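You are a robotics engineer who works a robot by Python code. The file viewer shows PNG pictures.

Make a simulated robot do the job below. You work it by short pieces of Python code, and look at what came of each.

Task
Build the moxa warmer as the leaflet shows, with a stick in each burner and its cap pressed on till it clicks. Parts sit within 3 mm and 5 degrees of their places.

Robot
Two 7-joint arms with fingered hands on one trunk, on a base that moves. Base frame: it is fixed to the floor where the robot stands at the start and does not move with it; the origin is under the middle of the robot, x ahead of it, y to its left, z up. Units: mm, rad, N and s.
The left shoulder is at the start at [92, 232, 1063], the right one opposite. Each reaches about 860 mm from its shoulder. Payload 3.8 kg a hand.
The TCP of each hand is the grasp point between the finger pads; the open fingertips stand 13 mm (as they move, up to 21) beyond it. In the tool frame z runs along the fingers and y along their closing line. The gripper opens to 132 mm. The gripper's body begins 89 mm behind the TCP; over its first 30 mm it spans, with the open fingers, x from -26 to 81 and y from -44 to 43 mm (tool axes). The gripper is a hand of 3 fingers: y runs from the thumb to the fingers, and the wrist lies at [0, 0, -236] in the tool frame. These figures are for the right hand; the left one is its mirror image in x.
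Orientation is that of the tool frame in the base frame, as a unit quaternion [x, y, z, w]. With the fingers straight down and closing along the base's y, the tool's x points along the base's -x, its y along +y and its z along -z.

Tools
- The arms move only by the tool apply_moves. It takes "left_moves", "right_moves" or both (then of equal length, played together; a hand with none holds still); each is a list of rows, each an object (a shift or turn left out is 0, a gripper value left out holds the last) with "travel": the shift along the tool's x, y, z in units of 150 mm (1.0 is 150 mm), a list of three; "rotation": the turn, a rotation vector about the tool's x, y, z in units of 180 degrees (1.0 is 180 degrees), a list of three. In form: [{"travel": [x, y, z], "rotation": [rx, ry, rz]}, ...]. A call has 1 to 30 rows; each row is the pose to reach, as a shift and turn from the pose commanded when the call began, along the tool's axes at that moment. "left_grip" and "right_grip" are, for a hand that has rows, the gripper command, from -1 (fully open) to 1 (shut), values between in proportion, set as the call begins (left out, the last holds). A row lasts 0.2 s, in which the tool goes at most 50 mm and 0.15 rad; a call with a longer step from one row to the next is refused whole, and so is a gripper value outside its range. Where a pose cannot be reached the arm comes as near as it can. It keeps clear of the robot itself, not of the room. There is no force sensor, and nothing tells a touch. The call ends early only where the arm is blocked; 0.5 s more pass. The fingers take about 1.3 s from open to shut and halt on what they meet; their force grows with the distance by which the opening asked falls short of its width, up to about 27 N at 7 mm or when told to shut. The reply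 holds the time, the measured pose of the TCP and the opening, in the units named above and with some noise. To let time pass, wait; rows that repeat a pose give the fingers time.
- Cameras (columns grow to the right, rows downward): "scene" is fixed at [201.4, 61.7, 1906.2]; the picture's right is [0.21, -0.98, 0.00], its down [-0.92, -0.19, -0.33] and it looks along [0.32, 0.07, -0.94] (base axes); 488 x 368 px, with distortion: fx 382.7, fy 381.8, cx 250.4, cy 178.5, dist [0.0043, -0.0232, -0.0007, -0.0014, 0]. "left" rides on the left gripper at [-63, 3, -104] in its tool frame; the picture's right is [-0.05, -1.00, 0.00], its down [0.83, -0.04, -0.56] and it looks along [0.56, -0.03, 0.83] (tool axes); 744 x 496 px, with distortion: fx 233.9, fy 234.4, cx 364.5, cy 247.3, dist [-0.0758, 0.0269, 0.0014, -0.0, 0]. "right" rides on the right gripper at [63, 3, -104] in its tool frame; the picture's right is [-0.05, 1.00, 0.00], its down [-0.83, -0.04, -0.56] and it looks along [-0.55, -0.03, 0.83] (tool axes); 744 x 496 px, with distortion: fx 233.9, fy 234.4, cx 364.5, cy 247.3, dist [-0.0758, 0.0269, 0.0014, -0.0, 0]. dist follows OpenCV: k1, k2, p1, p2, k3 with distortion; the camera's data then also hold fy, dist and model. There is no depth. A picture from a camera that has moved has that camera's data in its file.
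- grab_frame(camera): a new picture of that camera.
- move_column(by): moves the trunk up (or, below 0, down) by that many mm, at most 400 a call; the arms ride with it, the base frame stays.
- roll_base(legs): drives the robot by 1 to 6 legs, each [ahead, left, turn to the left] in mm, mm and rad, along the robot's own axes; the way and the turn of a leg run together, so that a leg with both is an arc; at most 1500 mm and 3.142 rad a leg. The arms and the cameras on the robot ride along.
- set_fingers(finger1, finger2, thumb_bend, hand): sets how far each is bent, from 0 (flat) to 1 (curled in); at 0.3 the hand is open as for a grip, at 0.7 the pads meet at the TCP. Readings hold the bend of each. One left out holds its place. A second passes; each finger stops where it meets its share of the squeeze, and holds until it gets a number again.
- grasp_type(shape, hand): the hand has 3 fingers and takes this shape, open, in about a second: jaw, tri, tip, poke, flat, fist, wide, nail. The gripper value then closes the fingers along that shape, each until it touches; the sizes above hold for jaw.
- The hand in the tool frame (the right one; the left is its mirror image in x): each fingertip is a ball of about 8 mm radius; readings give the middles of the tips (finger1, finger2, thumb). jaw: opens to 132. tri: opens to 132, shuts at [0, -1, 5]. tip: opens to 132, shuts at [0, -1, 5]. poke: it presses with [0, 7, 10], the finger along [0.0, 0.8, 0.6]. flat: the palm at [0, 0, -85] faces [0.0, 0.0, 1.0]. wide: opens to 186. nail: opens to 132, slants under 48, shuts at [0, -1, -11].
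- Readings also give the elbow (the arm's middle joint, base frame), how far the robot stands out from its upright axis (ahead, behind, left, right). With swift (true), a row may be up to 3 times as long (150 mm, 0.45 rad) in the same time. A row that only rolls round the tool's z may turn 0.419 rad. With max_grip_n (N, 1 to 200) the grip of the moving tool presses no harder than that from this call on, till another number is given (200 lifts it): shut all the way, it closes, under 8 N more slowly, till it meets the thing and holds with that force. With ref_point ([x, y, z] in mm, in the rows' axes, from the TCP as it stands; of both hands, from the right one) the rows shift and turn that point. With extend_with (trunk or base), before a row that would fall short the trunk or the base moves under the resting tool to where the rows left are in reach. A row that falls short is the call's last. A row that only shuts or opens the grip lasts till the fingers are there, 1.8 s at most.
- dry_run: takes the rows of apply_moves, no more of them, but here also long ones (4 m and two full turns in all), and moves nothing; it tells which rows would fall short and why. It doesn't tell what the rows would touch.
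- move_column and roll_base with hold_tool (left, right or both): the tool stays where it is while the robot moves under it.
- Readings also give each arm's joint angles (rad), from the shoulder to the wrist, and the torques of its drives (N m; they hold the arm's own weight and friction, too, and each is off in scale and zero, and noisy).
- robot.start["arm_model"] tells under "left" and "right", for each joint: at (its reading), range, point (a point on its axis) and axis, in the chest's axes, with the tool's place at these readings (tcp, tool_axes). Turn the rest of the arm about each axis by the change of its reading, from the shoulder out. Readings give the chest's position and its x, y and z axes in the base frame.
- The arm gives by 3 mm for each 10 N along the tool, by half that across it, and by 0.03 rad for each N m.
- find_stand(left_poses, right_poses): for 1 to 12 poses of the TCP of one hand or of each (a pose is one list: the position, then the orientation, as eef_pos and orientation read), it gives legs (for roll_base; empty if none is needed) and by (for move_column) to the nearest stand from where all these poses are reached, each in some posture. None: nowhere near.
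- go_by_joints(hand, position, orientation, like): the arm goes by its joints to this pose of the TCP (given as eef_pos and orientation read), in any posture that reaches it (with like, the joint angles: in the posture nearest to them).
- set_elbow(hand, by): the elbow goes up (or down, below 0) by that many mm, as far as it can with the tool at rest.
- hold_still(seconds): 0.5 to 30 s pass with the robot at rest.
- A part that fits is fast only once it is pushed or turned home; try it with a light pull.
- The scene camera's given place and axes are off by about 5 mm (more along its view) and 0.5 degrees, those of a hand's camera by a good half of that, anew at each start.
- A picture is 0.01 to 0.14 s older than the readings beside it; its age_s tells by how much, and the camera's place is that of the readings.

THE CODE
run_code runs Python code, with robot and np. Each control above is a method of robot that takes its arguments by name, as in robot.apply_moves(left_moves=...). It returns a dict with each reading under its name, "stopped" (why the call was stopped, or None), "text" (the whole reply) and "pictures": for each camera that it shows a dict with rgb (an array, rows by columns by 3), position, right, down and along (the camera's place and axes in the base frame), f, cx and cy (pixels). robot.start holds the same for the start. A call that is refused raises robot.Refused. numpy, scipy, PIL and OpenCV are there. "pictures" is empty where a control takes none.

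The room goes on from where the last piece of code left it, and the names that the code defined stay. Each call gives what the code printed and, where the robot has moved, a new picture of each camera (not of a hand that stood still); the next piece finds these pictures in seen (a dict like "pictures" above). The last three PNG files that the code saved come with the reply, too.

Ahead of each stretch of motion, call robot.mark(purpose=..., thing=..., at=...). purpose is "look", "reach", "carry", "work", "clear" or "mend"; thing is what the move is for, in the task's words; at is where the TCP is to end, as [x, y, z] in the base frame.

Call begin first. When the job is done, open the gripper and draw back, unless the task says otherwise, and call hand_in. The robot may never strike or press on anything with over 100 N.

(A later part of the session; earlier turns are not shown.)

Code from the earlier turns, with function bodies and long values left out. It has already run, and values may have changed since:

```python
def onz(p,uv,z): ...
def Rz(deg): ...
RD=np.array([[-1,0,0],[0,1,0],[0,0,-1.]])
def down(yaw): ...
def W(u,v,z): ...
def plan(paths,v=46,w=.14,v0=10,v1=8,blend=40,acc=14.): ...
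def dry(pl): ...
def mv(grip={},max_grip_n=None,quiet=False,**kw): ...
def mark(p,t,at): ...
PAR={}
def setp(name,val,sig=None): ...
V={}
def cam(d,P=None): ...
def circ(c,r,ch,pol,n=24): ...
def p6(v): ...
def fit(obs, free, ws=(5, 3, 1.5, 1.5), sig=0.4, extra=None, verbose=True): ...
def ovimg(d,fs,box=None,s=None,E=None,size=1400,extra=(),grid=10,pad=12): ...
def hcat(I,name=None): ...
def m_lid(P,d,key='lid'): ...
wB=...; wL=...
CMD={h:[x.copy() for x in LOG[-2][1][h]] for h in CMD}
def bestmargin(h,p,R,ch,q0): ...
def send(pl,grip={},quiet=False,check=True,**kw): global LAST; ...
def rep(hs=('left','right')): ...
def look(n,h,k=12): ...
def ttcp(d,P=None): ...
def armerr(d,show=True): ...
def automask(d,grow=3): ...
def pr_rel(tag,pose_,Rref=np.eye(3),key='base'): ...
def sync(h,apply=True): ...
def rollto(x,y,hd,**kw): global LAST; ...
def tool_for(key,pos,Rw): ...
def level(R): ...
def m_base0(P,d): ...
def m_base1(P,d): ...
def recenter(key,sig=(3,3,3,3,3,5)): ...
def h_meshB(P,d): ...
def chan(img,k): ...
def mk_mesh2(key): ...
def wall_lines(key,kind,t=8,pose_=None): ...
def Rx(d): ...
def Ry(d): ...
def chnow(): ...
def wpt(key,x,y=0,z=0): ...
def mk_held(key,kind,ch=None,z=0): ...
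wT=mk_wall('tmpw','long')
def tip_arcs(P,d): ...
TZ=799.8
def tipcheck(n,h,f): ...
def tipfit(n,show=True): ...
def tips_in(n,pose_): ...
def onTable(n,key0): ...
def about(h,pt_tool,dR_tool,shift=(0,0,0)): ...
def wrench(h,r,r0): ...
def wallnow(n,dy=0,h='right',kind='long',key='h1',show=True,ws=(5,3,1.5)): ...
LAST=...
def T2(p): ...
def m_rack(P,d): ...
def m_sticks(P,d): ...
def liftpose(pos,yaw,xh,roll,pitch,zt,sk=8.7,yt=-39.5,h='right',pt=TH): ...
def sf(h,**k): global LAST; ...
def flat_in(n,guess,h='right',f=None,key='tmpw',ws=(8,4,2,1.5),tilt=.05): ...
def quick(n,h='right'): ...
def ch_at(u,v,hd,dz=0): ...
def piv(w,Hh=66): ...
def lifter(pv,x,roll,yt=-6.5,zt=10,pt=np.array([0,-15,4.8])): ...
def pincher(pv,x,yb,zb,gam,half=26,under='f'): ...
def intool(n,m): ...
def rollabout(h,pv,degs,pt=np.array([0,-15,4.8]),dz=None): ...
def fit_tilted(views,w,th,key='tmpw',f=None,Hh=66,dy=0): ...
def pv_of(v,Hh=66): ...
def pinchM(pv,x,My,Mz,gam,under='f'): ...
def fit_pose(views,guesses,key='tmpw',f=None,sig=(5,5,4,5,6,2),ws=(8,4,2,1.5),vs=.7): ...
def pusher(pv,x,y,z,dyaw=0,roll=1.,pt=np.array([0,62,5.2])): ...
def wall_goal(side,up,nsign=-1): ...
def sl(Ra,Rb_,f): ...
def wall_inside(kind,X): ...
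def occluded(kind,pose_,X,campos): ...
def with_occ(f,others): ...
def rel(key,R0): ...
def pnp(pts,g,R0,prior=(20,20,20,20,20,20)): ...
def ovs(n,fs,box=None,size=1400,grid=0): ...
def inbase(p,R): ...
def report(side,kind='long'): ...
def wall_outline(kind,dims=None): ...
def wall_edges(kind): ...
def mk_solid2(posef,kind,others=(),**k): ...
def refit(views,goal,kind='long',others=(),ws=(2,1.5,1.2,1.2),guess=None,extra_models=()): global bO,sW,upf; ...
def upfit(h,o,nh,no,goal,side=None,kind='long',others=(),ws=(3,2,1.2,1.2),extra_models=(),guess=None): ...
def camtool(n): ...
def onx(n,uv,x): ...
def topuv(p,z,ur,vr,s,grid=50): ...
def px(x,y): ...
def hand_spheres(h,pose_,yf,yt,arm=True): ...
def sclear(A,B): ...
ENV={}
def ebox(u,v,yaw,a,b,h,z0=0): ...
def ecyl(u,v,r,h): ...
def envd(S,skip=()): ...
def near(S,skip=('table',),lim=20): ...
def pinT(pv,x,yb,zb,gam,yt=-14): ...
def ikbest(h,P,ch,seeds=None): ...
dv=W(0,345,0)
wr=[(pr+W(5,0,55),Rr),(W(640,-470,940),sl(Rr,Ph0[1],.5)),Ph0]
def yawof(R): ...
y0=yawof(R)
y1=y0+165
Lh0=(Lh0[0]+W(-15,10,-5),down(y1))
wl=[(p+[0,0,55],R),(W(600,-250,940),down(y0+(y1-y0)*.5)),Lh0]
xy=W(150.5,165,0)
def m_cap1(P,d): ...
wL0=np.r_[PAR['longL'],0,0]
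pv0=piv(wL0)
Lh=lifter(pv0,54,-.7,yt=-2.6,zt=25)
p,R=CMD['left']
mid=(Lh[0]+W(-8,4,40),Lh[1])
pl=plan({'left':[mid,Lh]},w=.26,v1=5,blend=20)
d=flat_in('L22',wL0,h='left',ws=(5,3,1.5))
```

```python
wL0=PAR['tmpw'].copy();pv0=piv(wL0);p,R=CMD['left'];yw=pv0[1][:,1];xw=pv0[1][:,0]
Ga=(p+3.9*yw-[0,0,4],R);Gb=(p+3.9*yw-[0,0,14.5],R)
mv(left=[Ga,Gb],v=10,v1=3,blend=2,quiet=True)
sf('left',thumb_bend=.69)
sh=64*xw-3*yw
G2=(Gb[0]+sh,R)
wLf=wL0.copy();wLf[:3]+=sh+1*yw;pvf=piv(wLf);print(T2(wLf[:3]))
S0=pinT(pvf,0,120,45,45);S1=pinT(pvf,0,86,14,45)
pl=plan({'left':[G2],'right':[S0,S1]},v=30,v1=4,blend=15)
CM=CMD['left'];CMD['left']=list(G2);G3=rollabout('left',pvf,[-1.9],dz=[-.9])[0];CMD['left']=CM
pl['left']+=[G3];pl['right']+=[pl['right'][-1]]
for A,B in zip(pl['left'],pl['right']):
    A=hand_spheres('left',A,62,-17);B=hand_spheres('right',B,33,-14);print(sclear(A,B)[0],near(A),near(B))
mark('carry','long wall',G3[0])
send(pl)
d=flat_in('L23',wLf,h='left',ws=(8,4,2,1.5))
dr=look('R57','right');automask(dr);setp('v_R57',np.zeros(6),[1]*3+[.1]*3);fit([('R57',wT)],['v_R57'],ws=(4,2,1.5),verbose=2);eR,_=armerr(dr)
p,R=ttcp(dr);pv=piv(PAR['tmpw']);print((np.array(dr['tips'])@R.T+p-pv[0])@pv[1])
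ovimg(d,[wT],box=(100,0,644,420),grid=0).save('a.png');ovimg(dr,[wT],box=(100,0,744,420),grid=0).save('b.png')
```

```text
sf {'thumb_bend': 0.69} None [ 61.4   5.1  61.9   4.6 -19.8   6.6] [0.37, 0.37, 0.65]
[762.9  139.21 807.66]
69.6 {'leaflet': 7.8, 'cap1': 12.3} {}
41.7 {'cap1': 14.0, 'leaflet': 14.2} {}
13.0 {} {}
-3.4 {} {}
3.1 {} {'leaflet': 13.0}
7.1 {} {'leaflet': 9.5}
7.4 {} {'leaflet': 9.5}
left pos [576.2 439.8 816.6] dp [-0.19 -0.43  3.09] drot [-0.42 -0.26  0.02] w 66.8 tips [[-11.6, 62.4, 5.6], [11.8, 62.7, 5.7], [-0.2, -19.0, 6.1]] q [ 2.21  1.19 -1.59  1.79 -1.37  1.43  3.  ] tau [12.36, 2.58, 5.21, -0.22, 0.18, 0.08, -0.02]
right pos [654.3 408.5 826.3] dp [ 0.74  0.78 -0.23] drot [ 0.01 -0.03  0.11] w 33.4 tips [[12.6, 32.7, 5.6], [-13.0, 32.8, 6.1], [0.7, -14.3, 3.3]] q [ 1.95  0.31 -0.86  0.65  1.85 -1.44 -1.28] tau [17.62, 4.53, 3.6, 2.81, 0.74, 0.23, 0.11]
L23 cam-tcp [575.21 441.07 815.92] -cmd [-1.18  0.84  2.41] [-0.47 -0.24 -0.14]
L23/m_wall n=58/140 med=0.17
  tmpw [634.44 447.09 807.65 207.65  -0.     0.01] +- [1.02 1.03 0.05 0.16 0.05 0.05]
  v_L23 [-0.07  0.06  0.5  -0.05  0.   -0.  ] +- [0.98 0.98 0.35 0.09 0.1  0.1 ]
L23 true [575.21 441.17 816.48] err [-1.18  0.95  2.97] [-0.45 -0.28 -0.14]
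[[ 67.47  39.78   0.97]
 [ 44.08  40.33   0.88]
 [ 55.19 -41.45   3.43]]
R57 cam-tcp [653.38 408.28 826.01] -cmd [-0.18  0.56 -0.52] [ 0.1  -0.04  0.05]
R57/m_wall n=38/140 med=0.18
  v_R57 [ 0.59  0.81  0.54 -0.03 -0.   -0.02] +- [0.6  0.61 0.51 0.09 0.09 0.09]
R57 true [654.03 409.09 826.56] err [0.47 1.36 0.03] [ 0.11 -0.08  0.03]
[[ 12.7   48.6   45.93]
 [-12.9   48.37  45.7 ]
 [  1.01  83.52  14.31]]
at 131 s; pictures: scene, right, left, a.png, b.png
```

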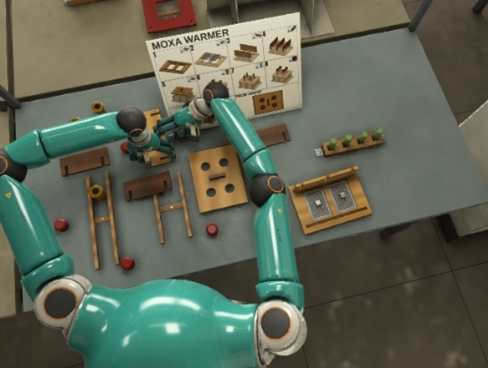

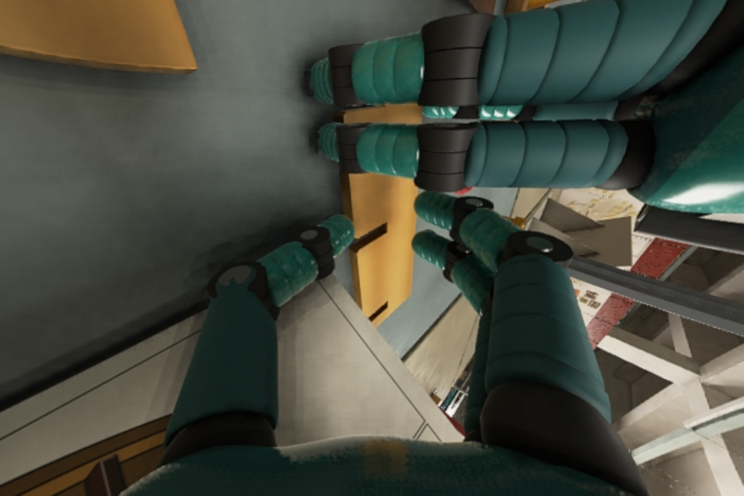

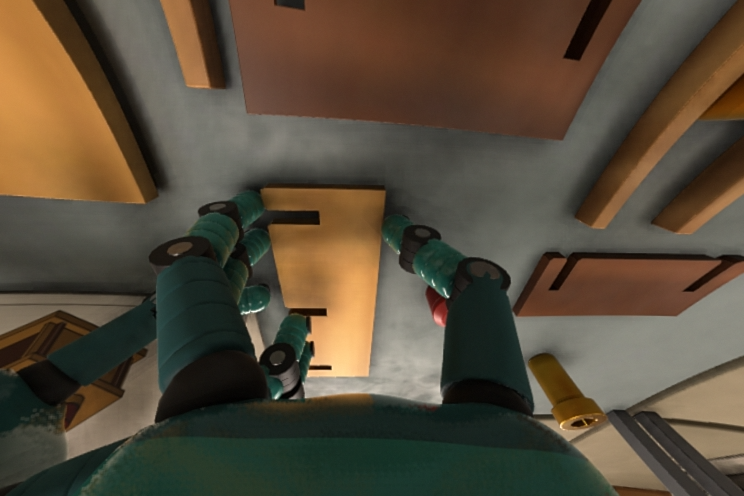

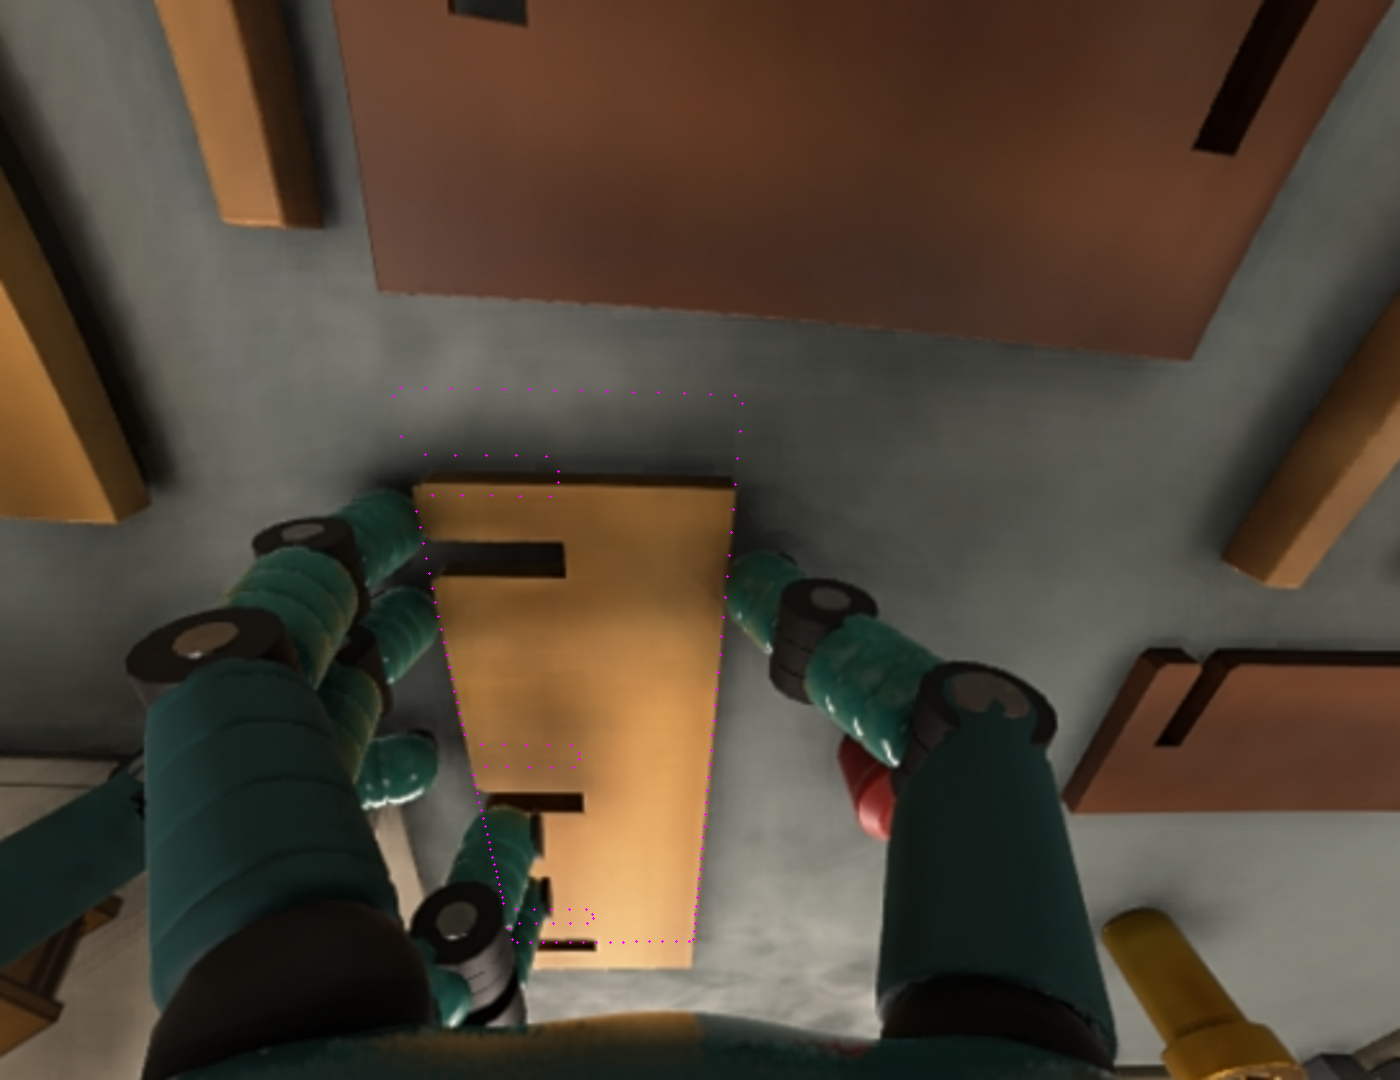

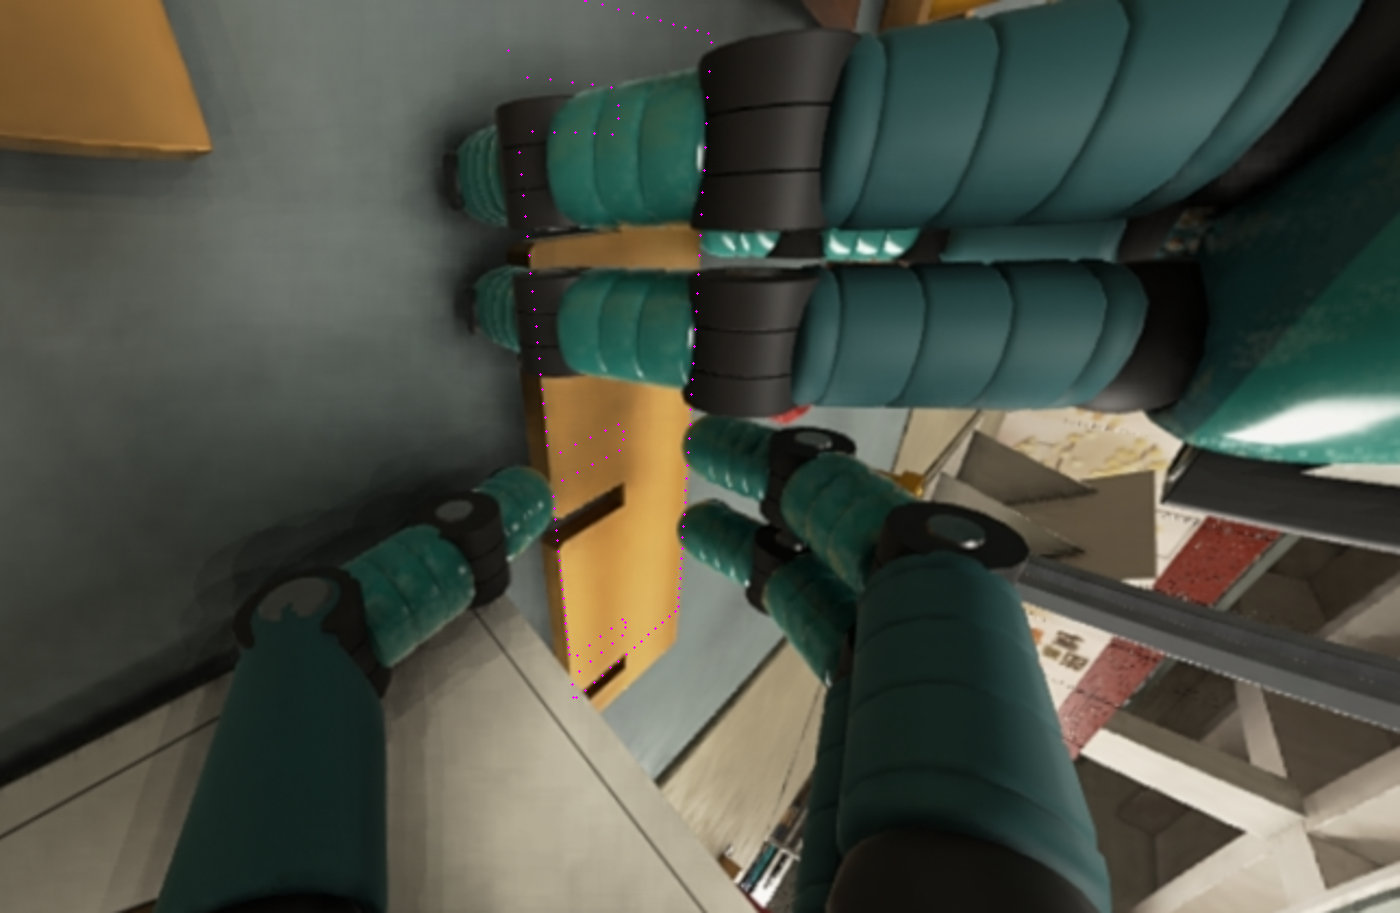

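```python
g=PAR['tmpw'].copy();g[:3]-=21*xw
for n in('L23','R57'):automask(V[n]);setp('v_'+n,np.zeros(6),[.8]*3+[.1]*3)
setp('tmpw',g,[5,5,.05,3,.05,.05]);fit([('L23',wT),('R57',wT)],['tmpw','v_L23','v_R57'],ws=(6,3,1.5),verbose=2)
w=PAR['tmpw'].copy();print(T2(w[:3]));pv=piv(w)
for n in('L23','R57'):
    p,R=ttcp(V[n]);print((np.array(V[n]['tips'])@R.T+p-pv[0])@pv[1])
dry({'left':rollabout('left',pv,[5,12,19,23])})
q=LAST['left_joint angles'];print(q,T2(LAST['left_elbow']))
for P in[CMD['left']]+rollabout('left',pv,[23]):print(bestmargin('left',*P,chnow(),q))
```

```text
L23/m_wall n=111/140 med=0.12; R57/m_wall n=76/140 med=0.14
  tmpw [651.15 455.2  807.65 207.6   -0.     0.02] +- [0.6  0.62 0.05 0.11 0.05 0.05]
  v_L23 [ 0.25 -0.36  0.26  0.04 -0.02  0.  ] +- [0.59 0.61 0.31 0.08 0.09 0.09]
  v_R57 [-0.2   0.4  -0.09 -0.    0.01 -0.  ] +- [0.59 0.61 0.41 0.09 0.09 0.09]
[782.52 137.37 807.65]
[[86.1  72.86  8.51]
 [62.7  73.4   8.38]
 [73.88 -8.38 10.92]]
[[32.2  48.01 45.31]
 [ 6.6  47.76 45.07]
 [20.48 82.91 13.67]]
4 rows: every row is in reach
left fingertips at the last pose, as now bent (base frame): [[592.0, 384.0, 835.0], [614.0, 394.0, 837.0], [568.0, 457.0, 807.0]]
[2.211, 1.189, -1.59, 1.789, -1.367, 1.433, 3.004] [ 625.45  431.72 1098.3 ]
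(np.float64(0.19), array([ 2.74,  1.  , -2.38,  1.78, -0.97,  1.  ,  2.82]), array([ 382.,  588., 1208.]), True)
(np.float64(0.28), array([ 2.67,  1.36, -2.28,  1.95, -1.06,  0.75,  2.72]), array([ 326.,  683., 1171.]), True)
at 131 s; pictures: scene
```

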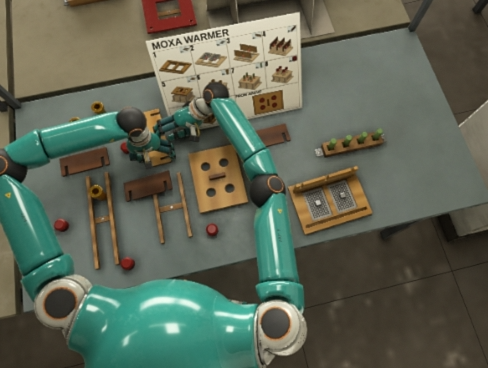

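```python
p,R=CMD['left'];xw=pv[1][:,0]
U=rollabout('left',pv,[.9],dz=[3.0])[0]
rows=[U,(U[0]+7*xw,U[1]),(U[0]+15*xw,U[1]),(U[0]+21*xw,U[1]),(p+21*xw+[0,0,.6],R)]
CM=CMD['left'];CMD['left']=list(rows[-1]);rr=rollabout('left',pv,[5,12,19,22]);CMD['left']=CM
r=dry({'left':rows+rr});assert 'every row' in r['text']
print(near(hand_spheres('left',rows[-1],62,-15)),near(hand_spheres('left',rr[-1],62,-15)))
mark('carry','long wall',rows[-1][0])
sf('left',thumb_bend=.69)
send({'left':rows})
g=w.copy();g[:3]+=20*xw
look('L24','left');look('R58','right')
def flat2(views,g,f=None,Hh=66,key='tmpw',ws=(8,4,2,1.5)):
    for n in views:automask(V[n]);setp('v_'+n,np.zeros(6),[.8]*3+[.1]*3)
    setp(key,g,[5,5,.05,3,.05,.05]);fit([(n,f or wT) for n in views],[key]+['v_'+n for n in views],ws=ws,verbose=1)
    pv=piv(PAR[key],Hh)
    for n in views:
        p,R=ttcp(V[n]);print(n,((np.array(V[n]['tips'])@R.T+p-pv[0])@pv[1]).ravel());armerr(V[n])
    return pv
pv=flat2(['L24','R58'],g)
ovimg(V['L24'],[wT],box=(100,0,644,420),grid=0).save('a.png')
```

```text
9 rows: every row is in reach
left fingertips at the last pose, as now bent (base frame): [[574.0, 374.0, 835.0], [595.0, 384.0, 836.0], [549.0, 447.0, 808.0]]
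{} {}
sf {'thumb_bend': 0.69} None [ 66.2   3.5  65.6   4.9 -11.9   4.9] [0.35, 0.35, 0.69]
left pos [557.3 431.2 815.8] dp [-0.48  0.7   1.69] drot [-0.08 -0.17 -0.21] w 63.8 tips [[-12.1, 66.2, 3.5], [12.1, 65.6, 4.9], [0.1, -12.1, 3.7]] q [ 2.51  1.15 -2.    1.86 -1.22  1.21  3.01] tau [11.98, 0.52, 4.61, -0.99, 0.35, -0.06, -0.04]
L24 cam-tcp [556.48 432.89 816.92] -cmd [-1.3   2.39  2.81] [-0.13 -0.   -0.14]
R58 cam-tcp [653.24 408.01 825.92] -cmd [-0.32  0.28 -0.6 ] [ 0.12 -0.01  0.05]
L24/m_wall n=111/140 med=0.13; R58/m_wall n=90/140 med=0.11
  tmpw [635.1  442.7  807.66 207.36   0.     0.02] +- [0.59 0.59 0.05 0.11 0.05 0.05]
L24 [87.19 72.23 10.39 62.99 71.72  8.98 74.5  -5.93 13.54]
L24 true [556.52 432.08 816.52] err [-1.26  1.58  2.41] [-0.16  0.02 -0.16]
R58 [ 12.11  44.28  45.25 -13.49  43.92  45.     0.25  79.1   13.58]
R58 true [653.12 408.85 825.85] err [-0.44  1.12 -0.68] [ 0.15 -0.01  0.05]
at 134 s; pictures: scene, left, a.png
```

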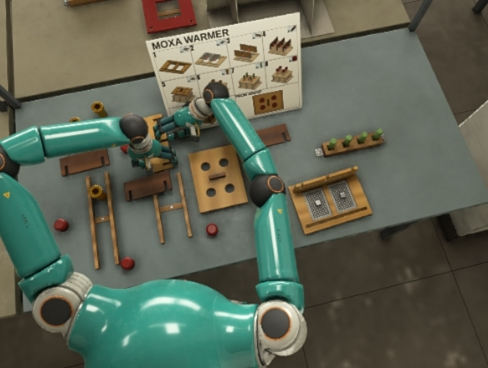

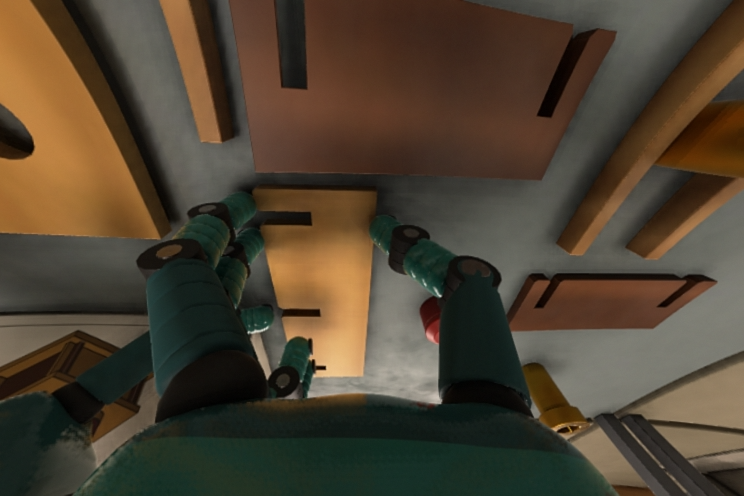

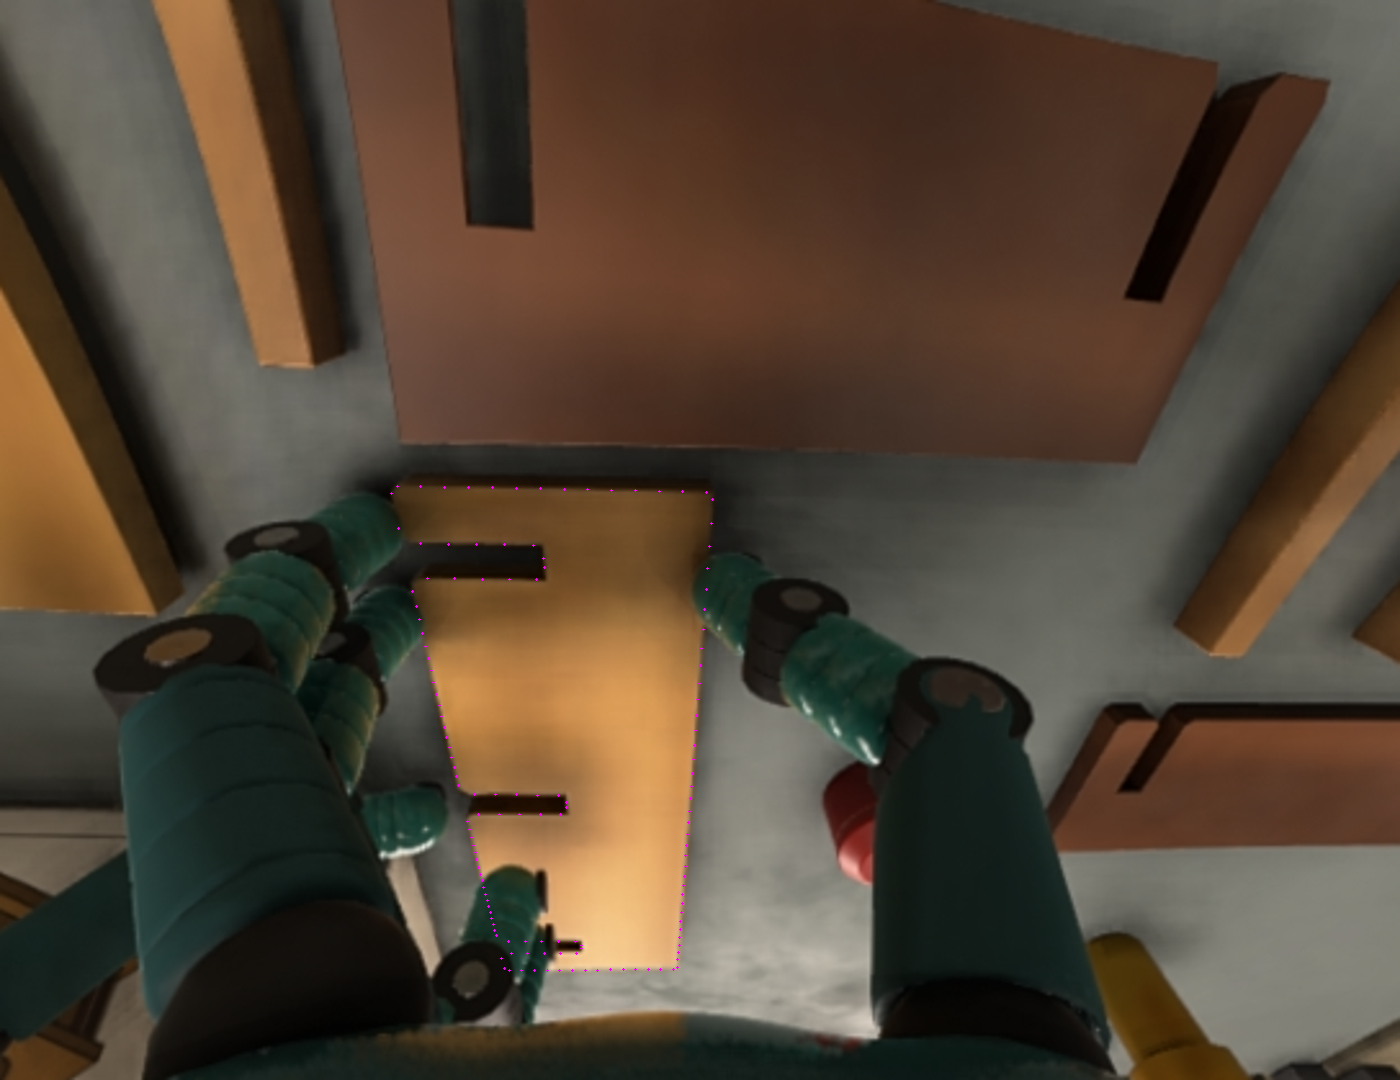

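```python
mark('reach','long wall',CMD['left'][0])
sf('left',thumb_bend=.62,finger1=.365,finger2=.365)
P=rollabout('left',pv,[1.1],pt=np.array([0,63,5.]),dz=[-.6])[0]
send({'left':[P]},quiet=True)
sf('left',thumb_bend=.69)
look('L25','left',4);g=PAR['tmpw'].copy();pv=flat2(['L25','R58'][:1],g)
```

```text
sf {'thumb_bend': 0.62, 'finger1': 0.365, 'finger2': 0.365} None [ 65.3   6.2  64.4   5.  -22.1   4.5] [0.35, 0.35, 0.62]
sf {'thumb_bend': 0.69} None [ 63.6   5.4  64.4   5.  -18.4   6.8] [0.36, 0.35, 0.66]
L25 cam-tcp [556.51 432.64 815.87] -cmd [-1.2   2.02  3.56] [-0.05 -0.15 -0.04]
L25/m_wall n=117/140 med=0.14
  tmpw [634.42 444.67 807.66 206.21  -0.     0.04] +- [0.82 0.85 0.05 0.13 0.05 0.05]
L25 [86.79 73.09  8.88 62.48 73.52  9.27 75.59 -9.1   9.45]
L25 true [556.37 432.49 815.61] err [-1.34  1.87  3.3 ] [-0.1  -0.07 -0.04]
at 136 s; pictures: scene, left
```

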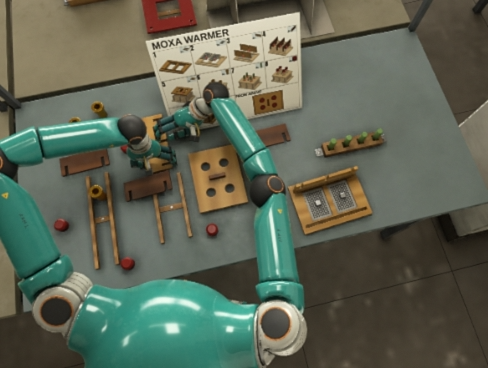

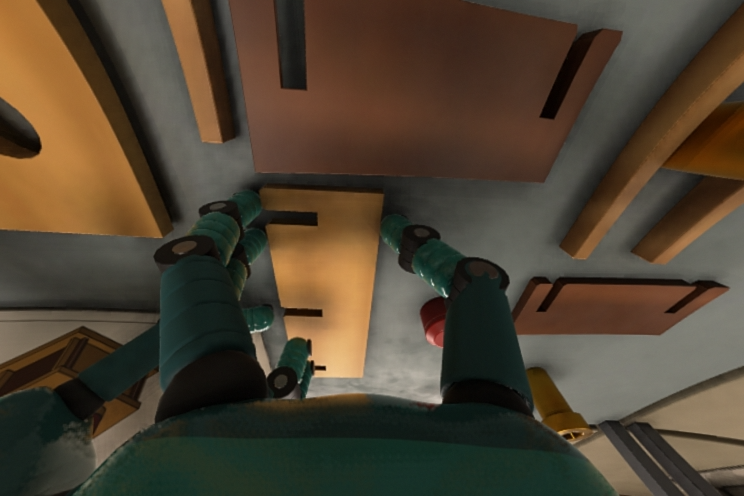

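```python
P=rollabout('left',pv,[-1.35],dz=[1.6])[0]
eR,_=armerr(V['R58'])
pr,Rr=CMD['right'];b0=(pr+eR+Rr@[0,-14.3,3.3]-pv[0])@pv[1];print(b0)
def pin2(pv,x,y,z,gam,e,pt=np.array([0,-14.3,3.3])):
    R=pv[1]@Rx(gam-90)@Rz(180)@RD;return pv[0]+pv[1]@np.array([x,y,z])-R@pt-e,R
rowsR=[pin2(pv,0,y,z,45,eR) for y,z in((81,12.5),(79,11.7),(74,11.4),(65,11.4),(57,11.5),(55,12))]
CM=CMD['left'];CMD['left']=list(P);rowsL=rollabout('left',pv,[5,12,18.5,22.5,23,23],dz=[1.2,2.2,2.4,2.5,2.5,2.5]);CMD['left']=CM
cl=[sclear(hand_spheres('left',A,64,-14),hand_spheres('right',B,33,-14))[0] for A,B in zip(rowsL,rowsR)];print(cl,near(hand_spheres('right',rowsR[-1],33,-14)));assert min(cl)>3
r=dry({'left':rowsL,'right':rowsR});assert 'every row' in r['text']
mark('work','long wall',rowsL[-1][0])
send({'left':[P]},quiet=True)
sf('left',thumb_bend=.685)
T=np.array(LAST['left_fingertips']);gap=T[:2,1].mean()-T[2,1];print('gap',gap)
if gap<81:
    send({'left':rowsL,'right':rowsR},check=False)
    look('L26','left',4);look('R59','right',4)
    fit_tilted(['L26','R59'],PAR['tmpw'].copy(),20)
    hcat([ovimg(V['L26'],[wT],box=(180,120,440,420),grid=0,size=900),ovimg(V['R59'],[wT],box=(230,0,520,400),grid=0,size=900)]).save('a.png')
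```

```text
R58 true [653.12 408.85 825.85] err [-0.44  1.12 -0.68] [ 0.15 -0.01  0.05]
[-1.08 81.18 13.6 ]
[np.float64(27.0), np.float64(26.8), np.float64(26.9), np.float64(26.7), np.float64(25.9), np.float64(26.0)] {'leaflet': 10.8}
6 rows: every row is in reach
left fingertips at the last pose, as now bent (base frame): [[574.0, 372.0, 838.0], [596.0, 383.0, 839.0], [550.0, 446.0, 810.0]]
right fingertips at the last pose, as now bent (base frame): [[619.0, 450.0, 844.0], [640.0, 460.0, 844.0], [644.0, 425.0, 812.0]]
sf {'thumb_bend': 0.685} None [ 67.3   5.6  67.4   4.8 -10.5   3.2] [0.34, 0.34, 0.68]
gap 77.85
left pos [556.5 433.2 822.6] dp [-0.02  0.16  0.92] drot [-0.   -0.11 -0.  ] w 57.0 tips [[-11.8, 60.8, 6.0], [12.3, 65.7, 4.1], [0.2, -9.5, 2.3]] q [ 2.42  1.46 -1.92  2.03 -1.24  0.91  2.88] tau [11.88, -0.18, 6.25, -1.59, 0.08, -0.46, 0.04]
right pos [641.3 431.5 823.7] dp [ 0.16  0.71 -1.23] drot [ 0.06 -0.16 -0.14] w 32.7 tips [[12.6, 32.7, 5.6], [-13.0, 32.8, 6.1], [0.7, -14.3, 3.3]] q [ 1.94  0.29 -0.87  0.69  1.83 -1.4  -1.22] tau [17.23, 3.43, 3.62, 3.0, 0.8, 0.25, 0.1]
L26 cam-tcp [554.96 433.65 821.97] -cmd [-1.57  0.62  0.29] [-0.01 -0.11  0.06]
R59 cam-tcp [640.84 430.1  823.79] -cmd [-0.3  -0.69 -1.14] [ 0.08 -0.1  -0.06]
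inliers 13 [632.52 449.28 818.41 203.64  21.58  -1.87]
L26 tips in wall [ 85.66  46.29  -0.63  61.46  49.96   2.38  77.66 -24.43   5.18]
R59 tips in wall [ 14.7    3.87  24.07 -10.84   2.5   25.25  -0.    24.22 -17.47]
at 140 s; pictures: scene, right, left, a.png
```

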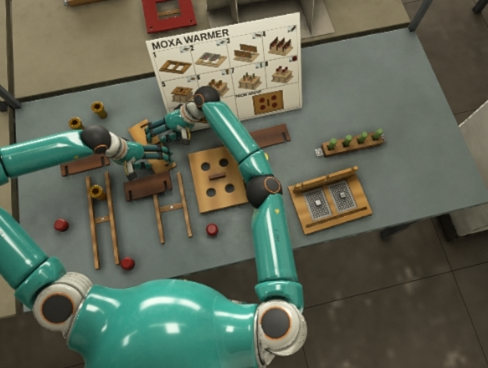

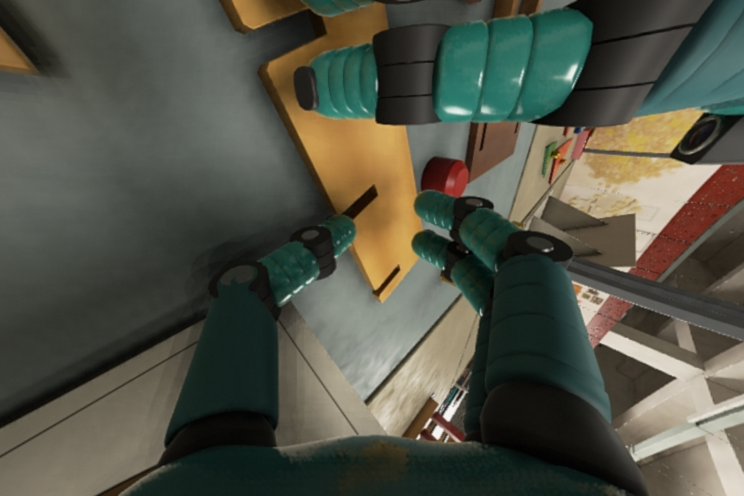

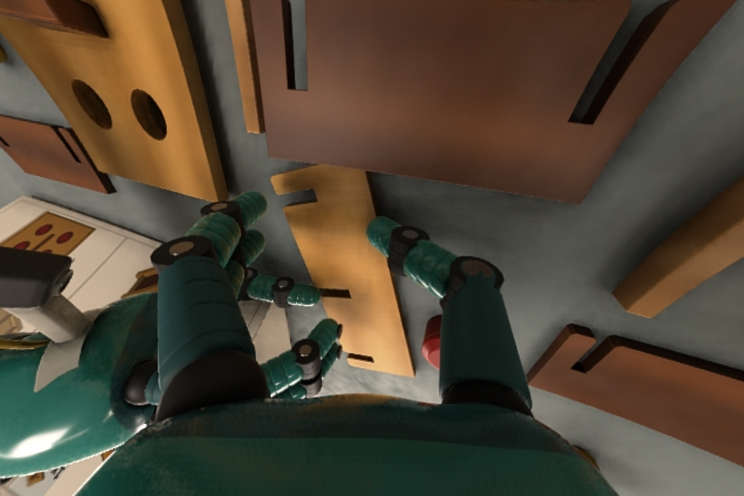

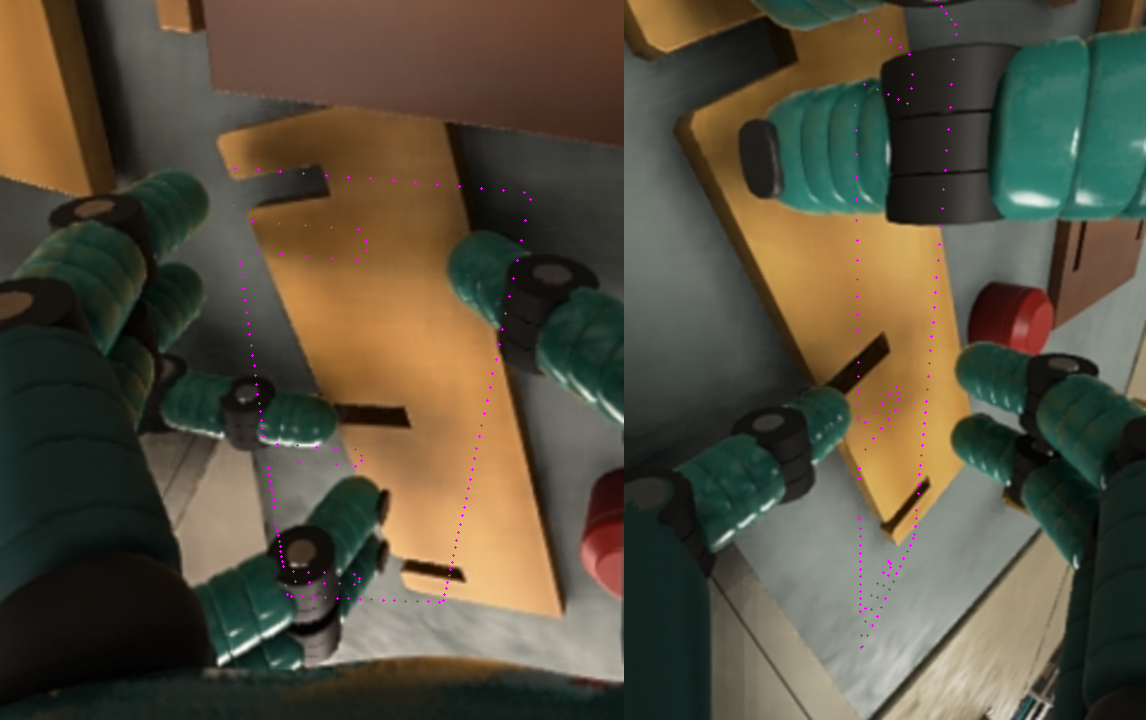

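```python
gs=[np.r_[W(u,v,0)[:2],807.66,y,0,0] for u in(758,766) for v in(152,160) for y in(221,226)]
fit_pose(['L26','R59'],gs,sig=(6,6,.05,5,.05,.05),ws=(12,6,3,1.5));w=PAR['tmpw'].copy();print(T2(w[:3]),w[3]-25)
pw,Rw=p6(w);print([T2(pw+Rw@[x,y,0])[:2] for x in(95,-95) for y in(33,-33)])
def cyl_lines(u,v,r,h):
    t=np.linspace(0,2*np.pi,25);return [np.array([W(u+r*np.cos(a),v+r*np.sin(a),TZ+z) for a in t]) for z in(0,h)]
ex=cyl_lines(763.5,225,17.5,20)
hcat([ovimg(V['L26'],[wT,wB],box=(180,0,620,420),grid=0,size=900,extra=ex),ovimg(V['R59'],[wT],box=(200,0,520,400),grid=0,size=900,extra=ex)]).save('a.png')
```

```text
inliers 203 [616.3  452.28 807.66 225.37  -0.01   0.  ]
L26 tips in wall [ 86.4   22.54  29.65  64.73  33.84  33.    54.05 -37.59   8.73]
R59 tips in wall [  1.14   2.75  35.48 -23.18  10.76  35.27   1.28  39.59   3.89]
[749.7  149.44 807.66] 200.36917926104428
[array([672.12,  85.44]), array([649.15, 147.32]), array([850.24, 151.57]), array([827.27, 213.45])]
at 140 s; pictures: a.png
```

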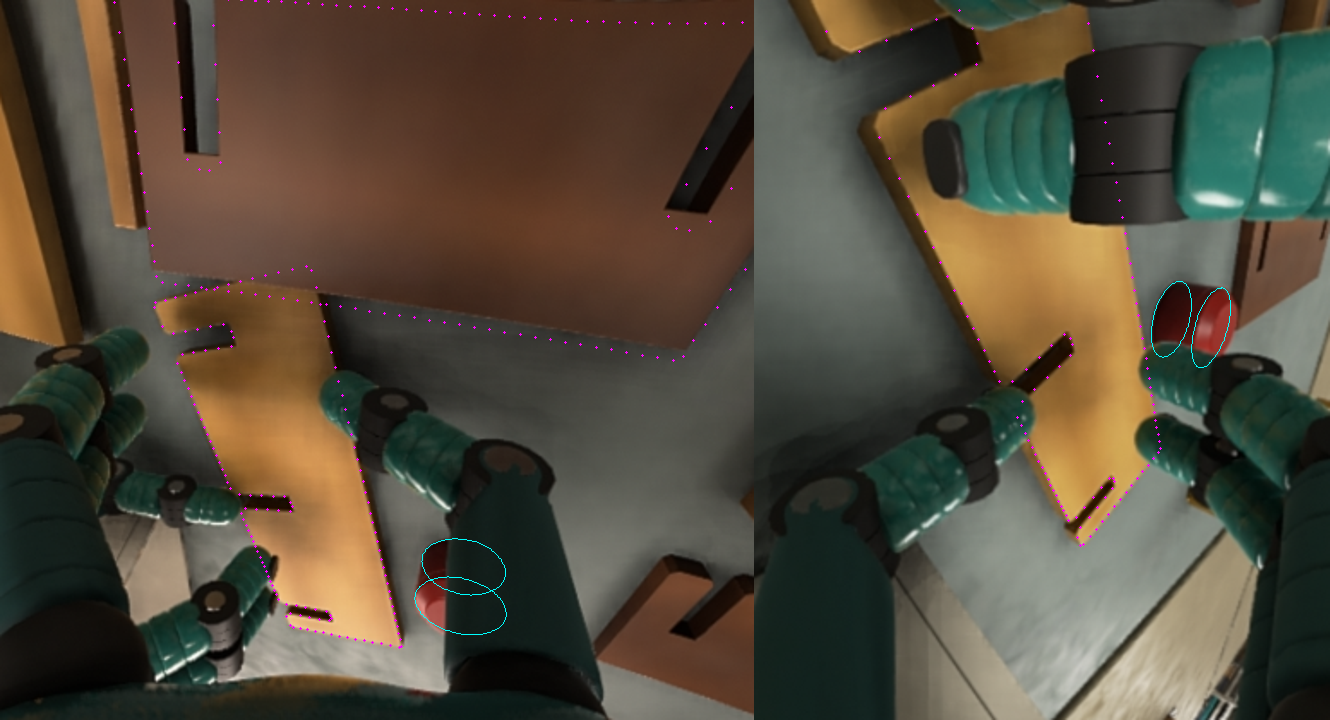

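```python
w=PAR['tmpw'].copy();PAR['longL2']=w.copy();pv=piv(w)
def lifter2(pv,x,roll,sk,yt,zt,pt=np.array([0,-19,4.5])):
    R=pv[1]@Rx(roll)@Rz(sk)@RD;return pv[0]+pv[1]@np.array([x,yt,zt])-R@pt,R
def pin3(pv,x,y,z,gam,sk,e=np.zeros(3),pt=np.array([0,-14.3,3.3])):
    R=pv[1]@Rz(sk)@Rx(gam-90)@Rz(180)@RD;return pv[0]+pv[1]@np.array([x,y,z])-R@pt-e,R
for sk in(-6,-9,-12):
    L=[lifter2(pv,46,a,sk,-9,z) for a,z in((-.7,30),(-.7,10),(10,10),(21,10))]
    print(sk);dry({'left':L})
L1=lifter2(pv,46,-.7,-9,-9,10);L2=lifter2(pv,46,21,-9,-9,10)
print((np.array([[-12,66,5],[12,62,5]])@L1[1].T+L1[0]-pv[0])@pv[1])
for sk in(-18,-12):
  for L,P in((L1,pin3(pv,0,81,12,45,sk)),(L2,pin3(pv,0,81,12,45,sk)),(L2,pin3(pv,0,55,12,45,sk))):
    A=hand_spheres('left',L,64,-19);B=hand_spheres('right',P,33,-14);print(sk,sclear(A,B),near(A),near(B))
```

```text
-6
4 rows: left hand would fall short: row 4 (row 4: joint 3, 7 at its end (1 is at the shoulder); short by 3.0 mm and 0.105 rad; another posture of the arm reaches the last pose; with extend_with the robot looks for a place from which the rows are in reach)
left fingertips at the last pose, as now bent (base frame): [[592.0, 383.0, 837.0], [613.0, 395.0, 841.0], [558.0, 444.0, 815.0]]
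-9
4 rows: every row is in reach
left fingertips at the last pose, as now bent (base frame): [[589.0, 381.0, 836.0], [610.0, 392.0, 841.0], [558.0, 444.0, 815.0]]
-12
4 rows: every row is in reach
left fingertips at the last pose, as now bent (base frame): [[585.0, 379.0, 836.0], [607.0, 389.0, 841.0], [558.0, 443.0, 815.0]]
[[71.15 73.06  8.5 ]
 [46.82 72.87  8.5 ]]
-18 (np.float64(14.1), 10, 7) {} {'leaflet': 6.9}
-18 (np.float64(19.2), 6, 6) {'crB': 19.9} {'leaflet': 6.9}
-18 (np.float64(11.4), 7, 9) {'crB': 19.9} {'leaflet': 14.6}
-12 (np.float64(12.5), 10, 6) {} {'leaflet': 2.2}
-12 (np.float64(17.5), 6, 6) {'crB': 19.9} {'leaflet': 2.2}
-12 (np.float64(11.7), 7, 9) {'crB': 19.9} {'leaflet': 9.9}
at 140 s; pictures: scene
```

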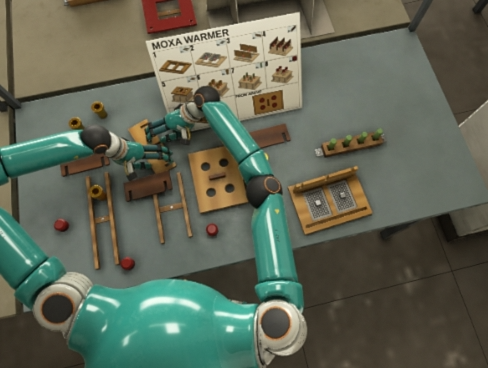

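```python
eL=np.array([-1.2,1.3,0])
mark('mend','long wall',L1[0])
sf('left',thumb_bend=.585,finger1=.35,finger2=.36)
La=lifter2(pv,39,5,-11,-6.5,24);Lb=lifter2(pv,39,-1,-11,-6,17);Lc=lifter2(pv,39,-1,-11,-6.3,10.6)
La,Lb,Lc=[(P[0]-eL,P[1]) for P in(La,Lb,Lc)]
Rr=pin3(pv,0,82,13,45,-18,eR)
pl=plan({'left':[La,Lb,Lc],'right':[Rr]},v=16,v1=3,blend=4)
cl=[sclear(hand_spheres('left',A,66,-28),hand_spheres('right',B,33,-14))[0] for A,B in zip(pl['left'],pl['right'])];print(cl);assert min(cl)>3
send(pl,max_grip_n=12)
look('L27','left',4);pv=flat2(['L27'],w)
ovimg(V['L27'],[wT],box=(100,0,644,420),grid=0).save('a.png')
```

```text
sf {'thumb_bend': 0.585, 'finger1': 0.35, 'finger2': 0.36} None [ 65.3   4.6  65.4   5.  -30.6   2.8] [0.35, 0.36, 0.55]
[np.float64(19.2), np.float64(11.2), np.float64(7.5), np.float64(8.7)]
left pos [573.9 434.9 814.2] dp [ 0.99 -0.2  -0.37] drot [0.15 0.03 0.07] w 78.9 tips [[-12.3, 65.3, 4.6], [12.0, 65.4, 5.0], [-0.3, -28.6, 2.6]] q [ 2.66  1.09 -2.22  1.8  -1.08  1.08  3.01] tau [15.65, 0.87, 4.79, -2.69, -0.06, -0.08, 0.05]
right pos [647.8 423.8 824.9] dp [-0.23  0.16 -1.03] drot [ 0.04 -0.13 -0.13] w 33.3 tips [[12.6, 32.7, 5.6], [-13.0, 32.8, 6.1], [0.7, -14.3, 3.3]] q [ 1.97  0.28 -0.86  0.62  1.84 -1.44 -1.27] tau [17.83, 4.31, 3.36, 2.79, 0.7, 0.24, 0.11]
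L27 cam-tcp [571.89 436.   814.81] -cmd [-1.02  0.9   0.24] [ 0.18  0.12 -0.  ]
L27/m_wall n=123/140 med=0.11
  tmpw [616.53 452.93 807.66 225.26  -0.01   0.02] +- [0.82 0.83 0.05 0.13 0.05 0.05]
L27 [ 68.    74.94   9.19  44.16  79.62   8.68  38.47 -14.94  13.05]
L27 true [571.83 435.88 814.87] err [-1.08  0.78  0.3 ] [ 0.12  0.15 -0.  ]
at 142 s; pictures: scene, right, left, a.png
```

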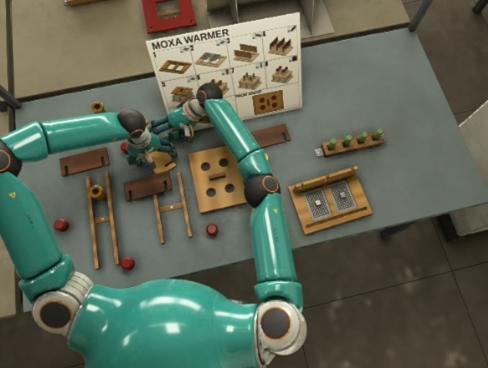

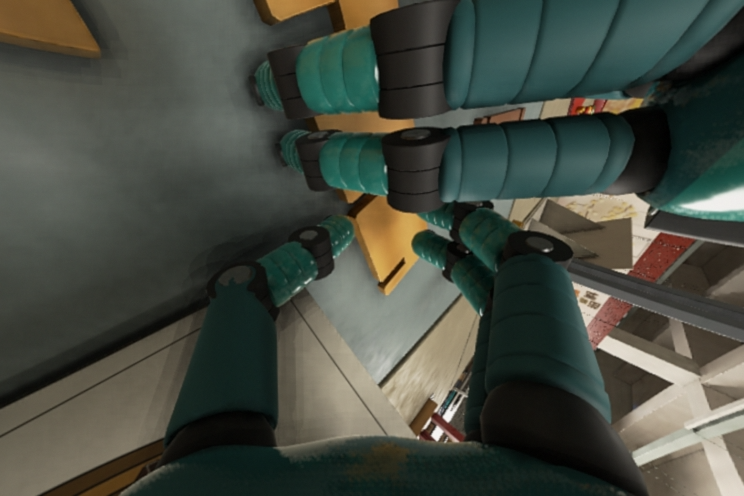

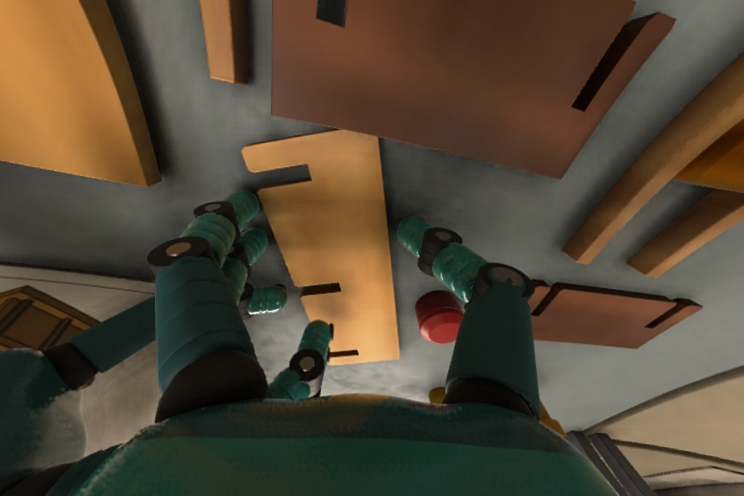

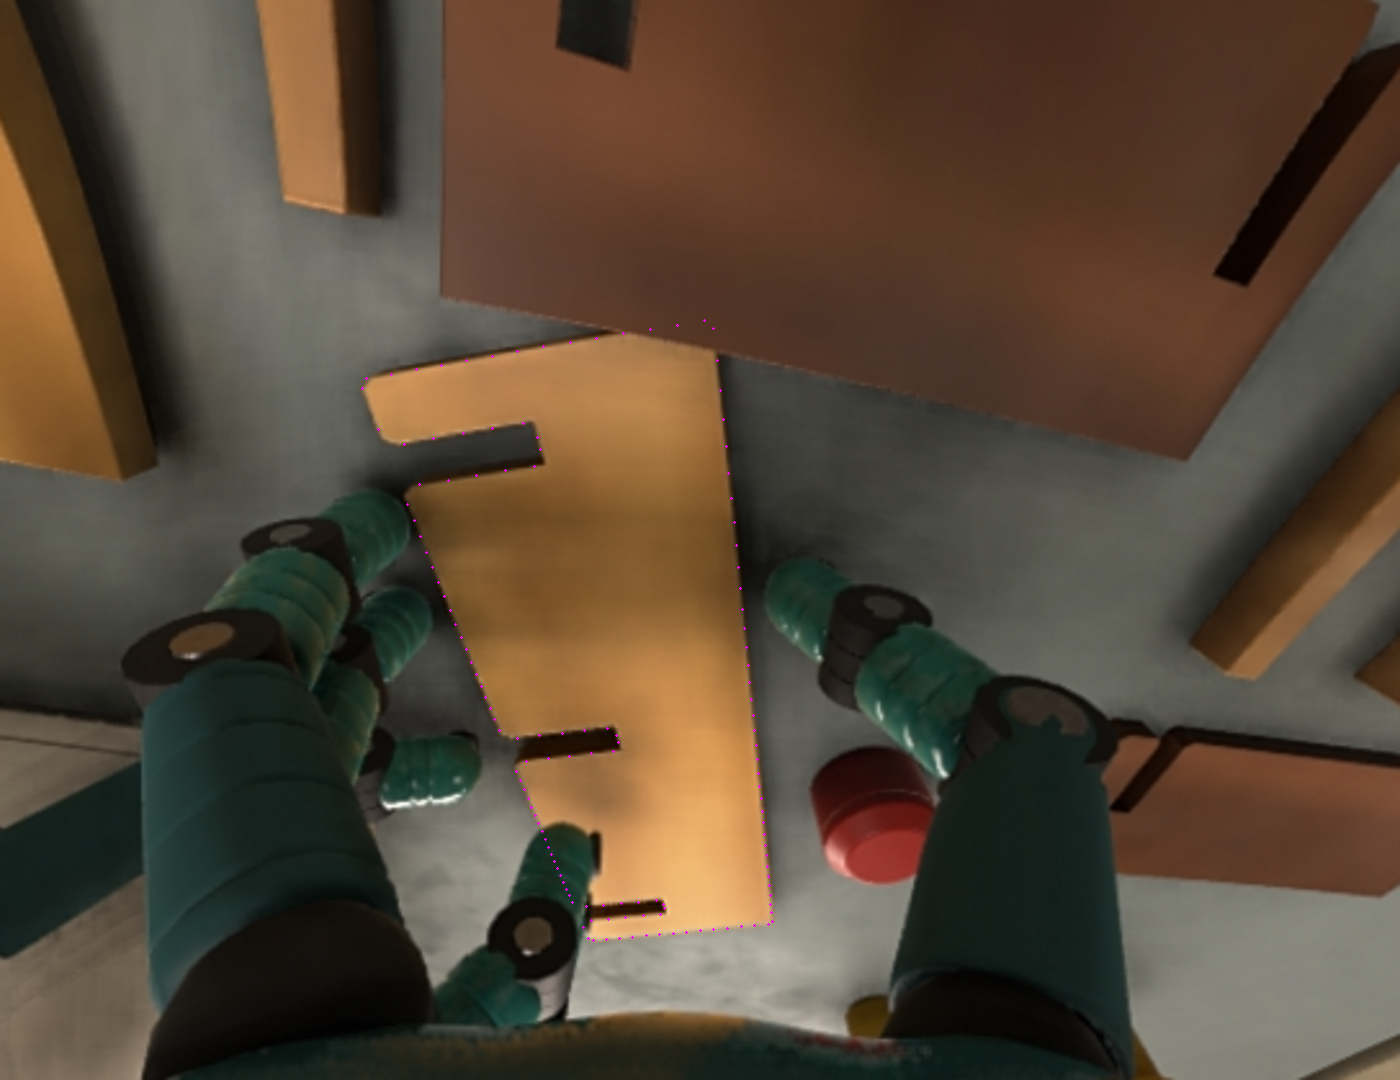

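```python
mark('reach','long wall',CMD['left'][0])
sf('left',thumb_bend=.635,finger1=.355,finger2=.392)
P=rollabout('left',pv,[.9],pt=np.array([0,63,5.]),dz=[-3.0])[0]
send({'left':[P]},quiet=True)
look('L28','left',4);pv=flat2(['L28'],PAR['tmpw'].copy());print(LAST['left_fingertips'])
```

```text
sf {'thumb_bend': 0.635, 'finger1': 0.355, 'finger2': 0.392} None [ 65.3   4.6  60.7   5.2 -18.4   3.2] [0.35, 0.39, 0.64]
L28 cam-tcp [572.28 436.49 813.49] -cmd [-0.57  1.33  2.89] [-0.11 -0.32 -0.03]
L28/m_wall n=118/140 med=0.10
  tmpw [617.35 453.26 807.66 225.82  -0.01   0.03] +- [0.82 0.83 0.05 0.13 0.05 0.05]
L28 [68.57 73.92  9.11 43.85 72.81  9.65 39.06 -7.03 10.37]
L28 true [572.22 436.43 813.33] err [-0.63  1.27  2.73] [-0.14 -0.3  -0.03]
[[-12.3, 65.3, 4.6], [11.7, 59.3, 4.1], [0.5, -19.9, 3.1]]
at 144 s; pictures: scene, left
```

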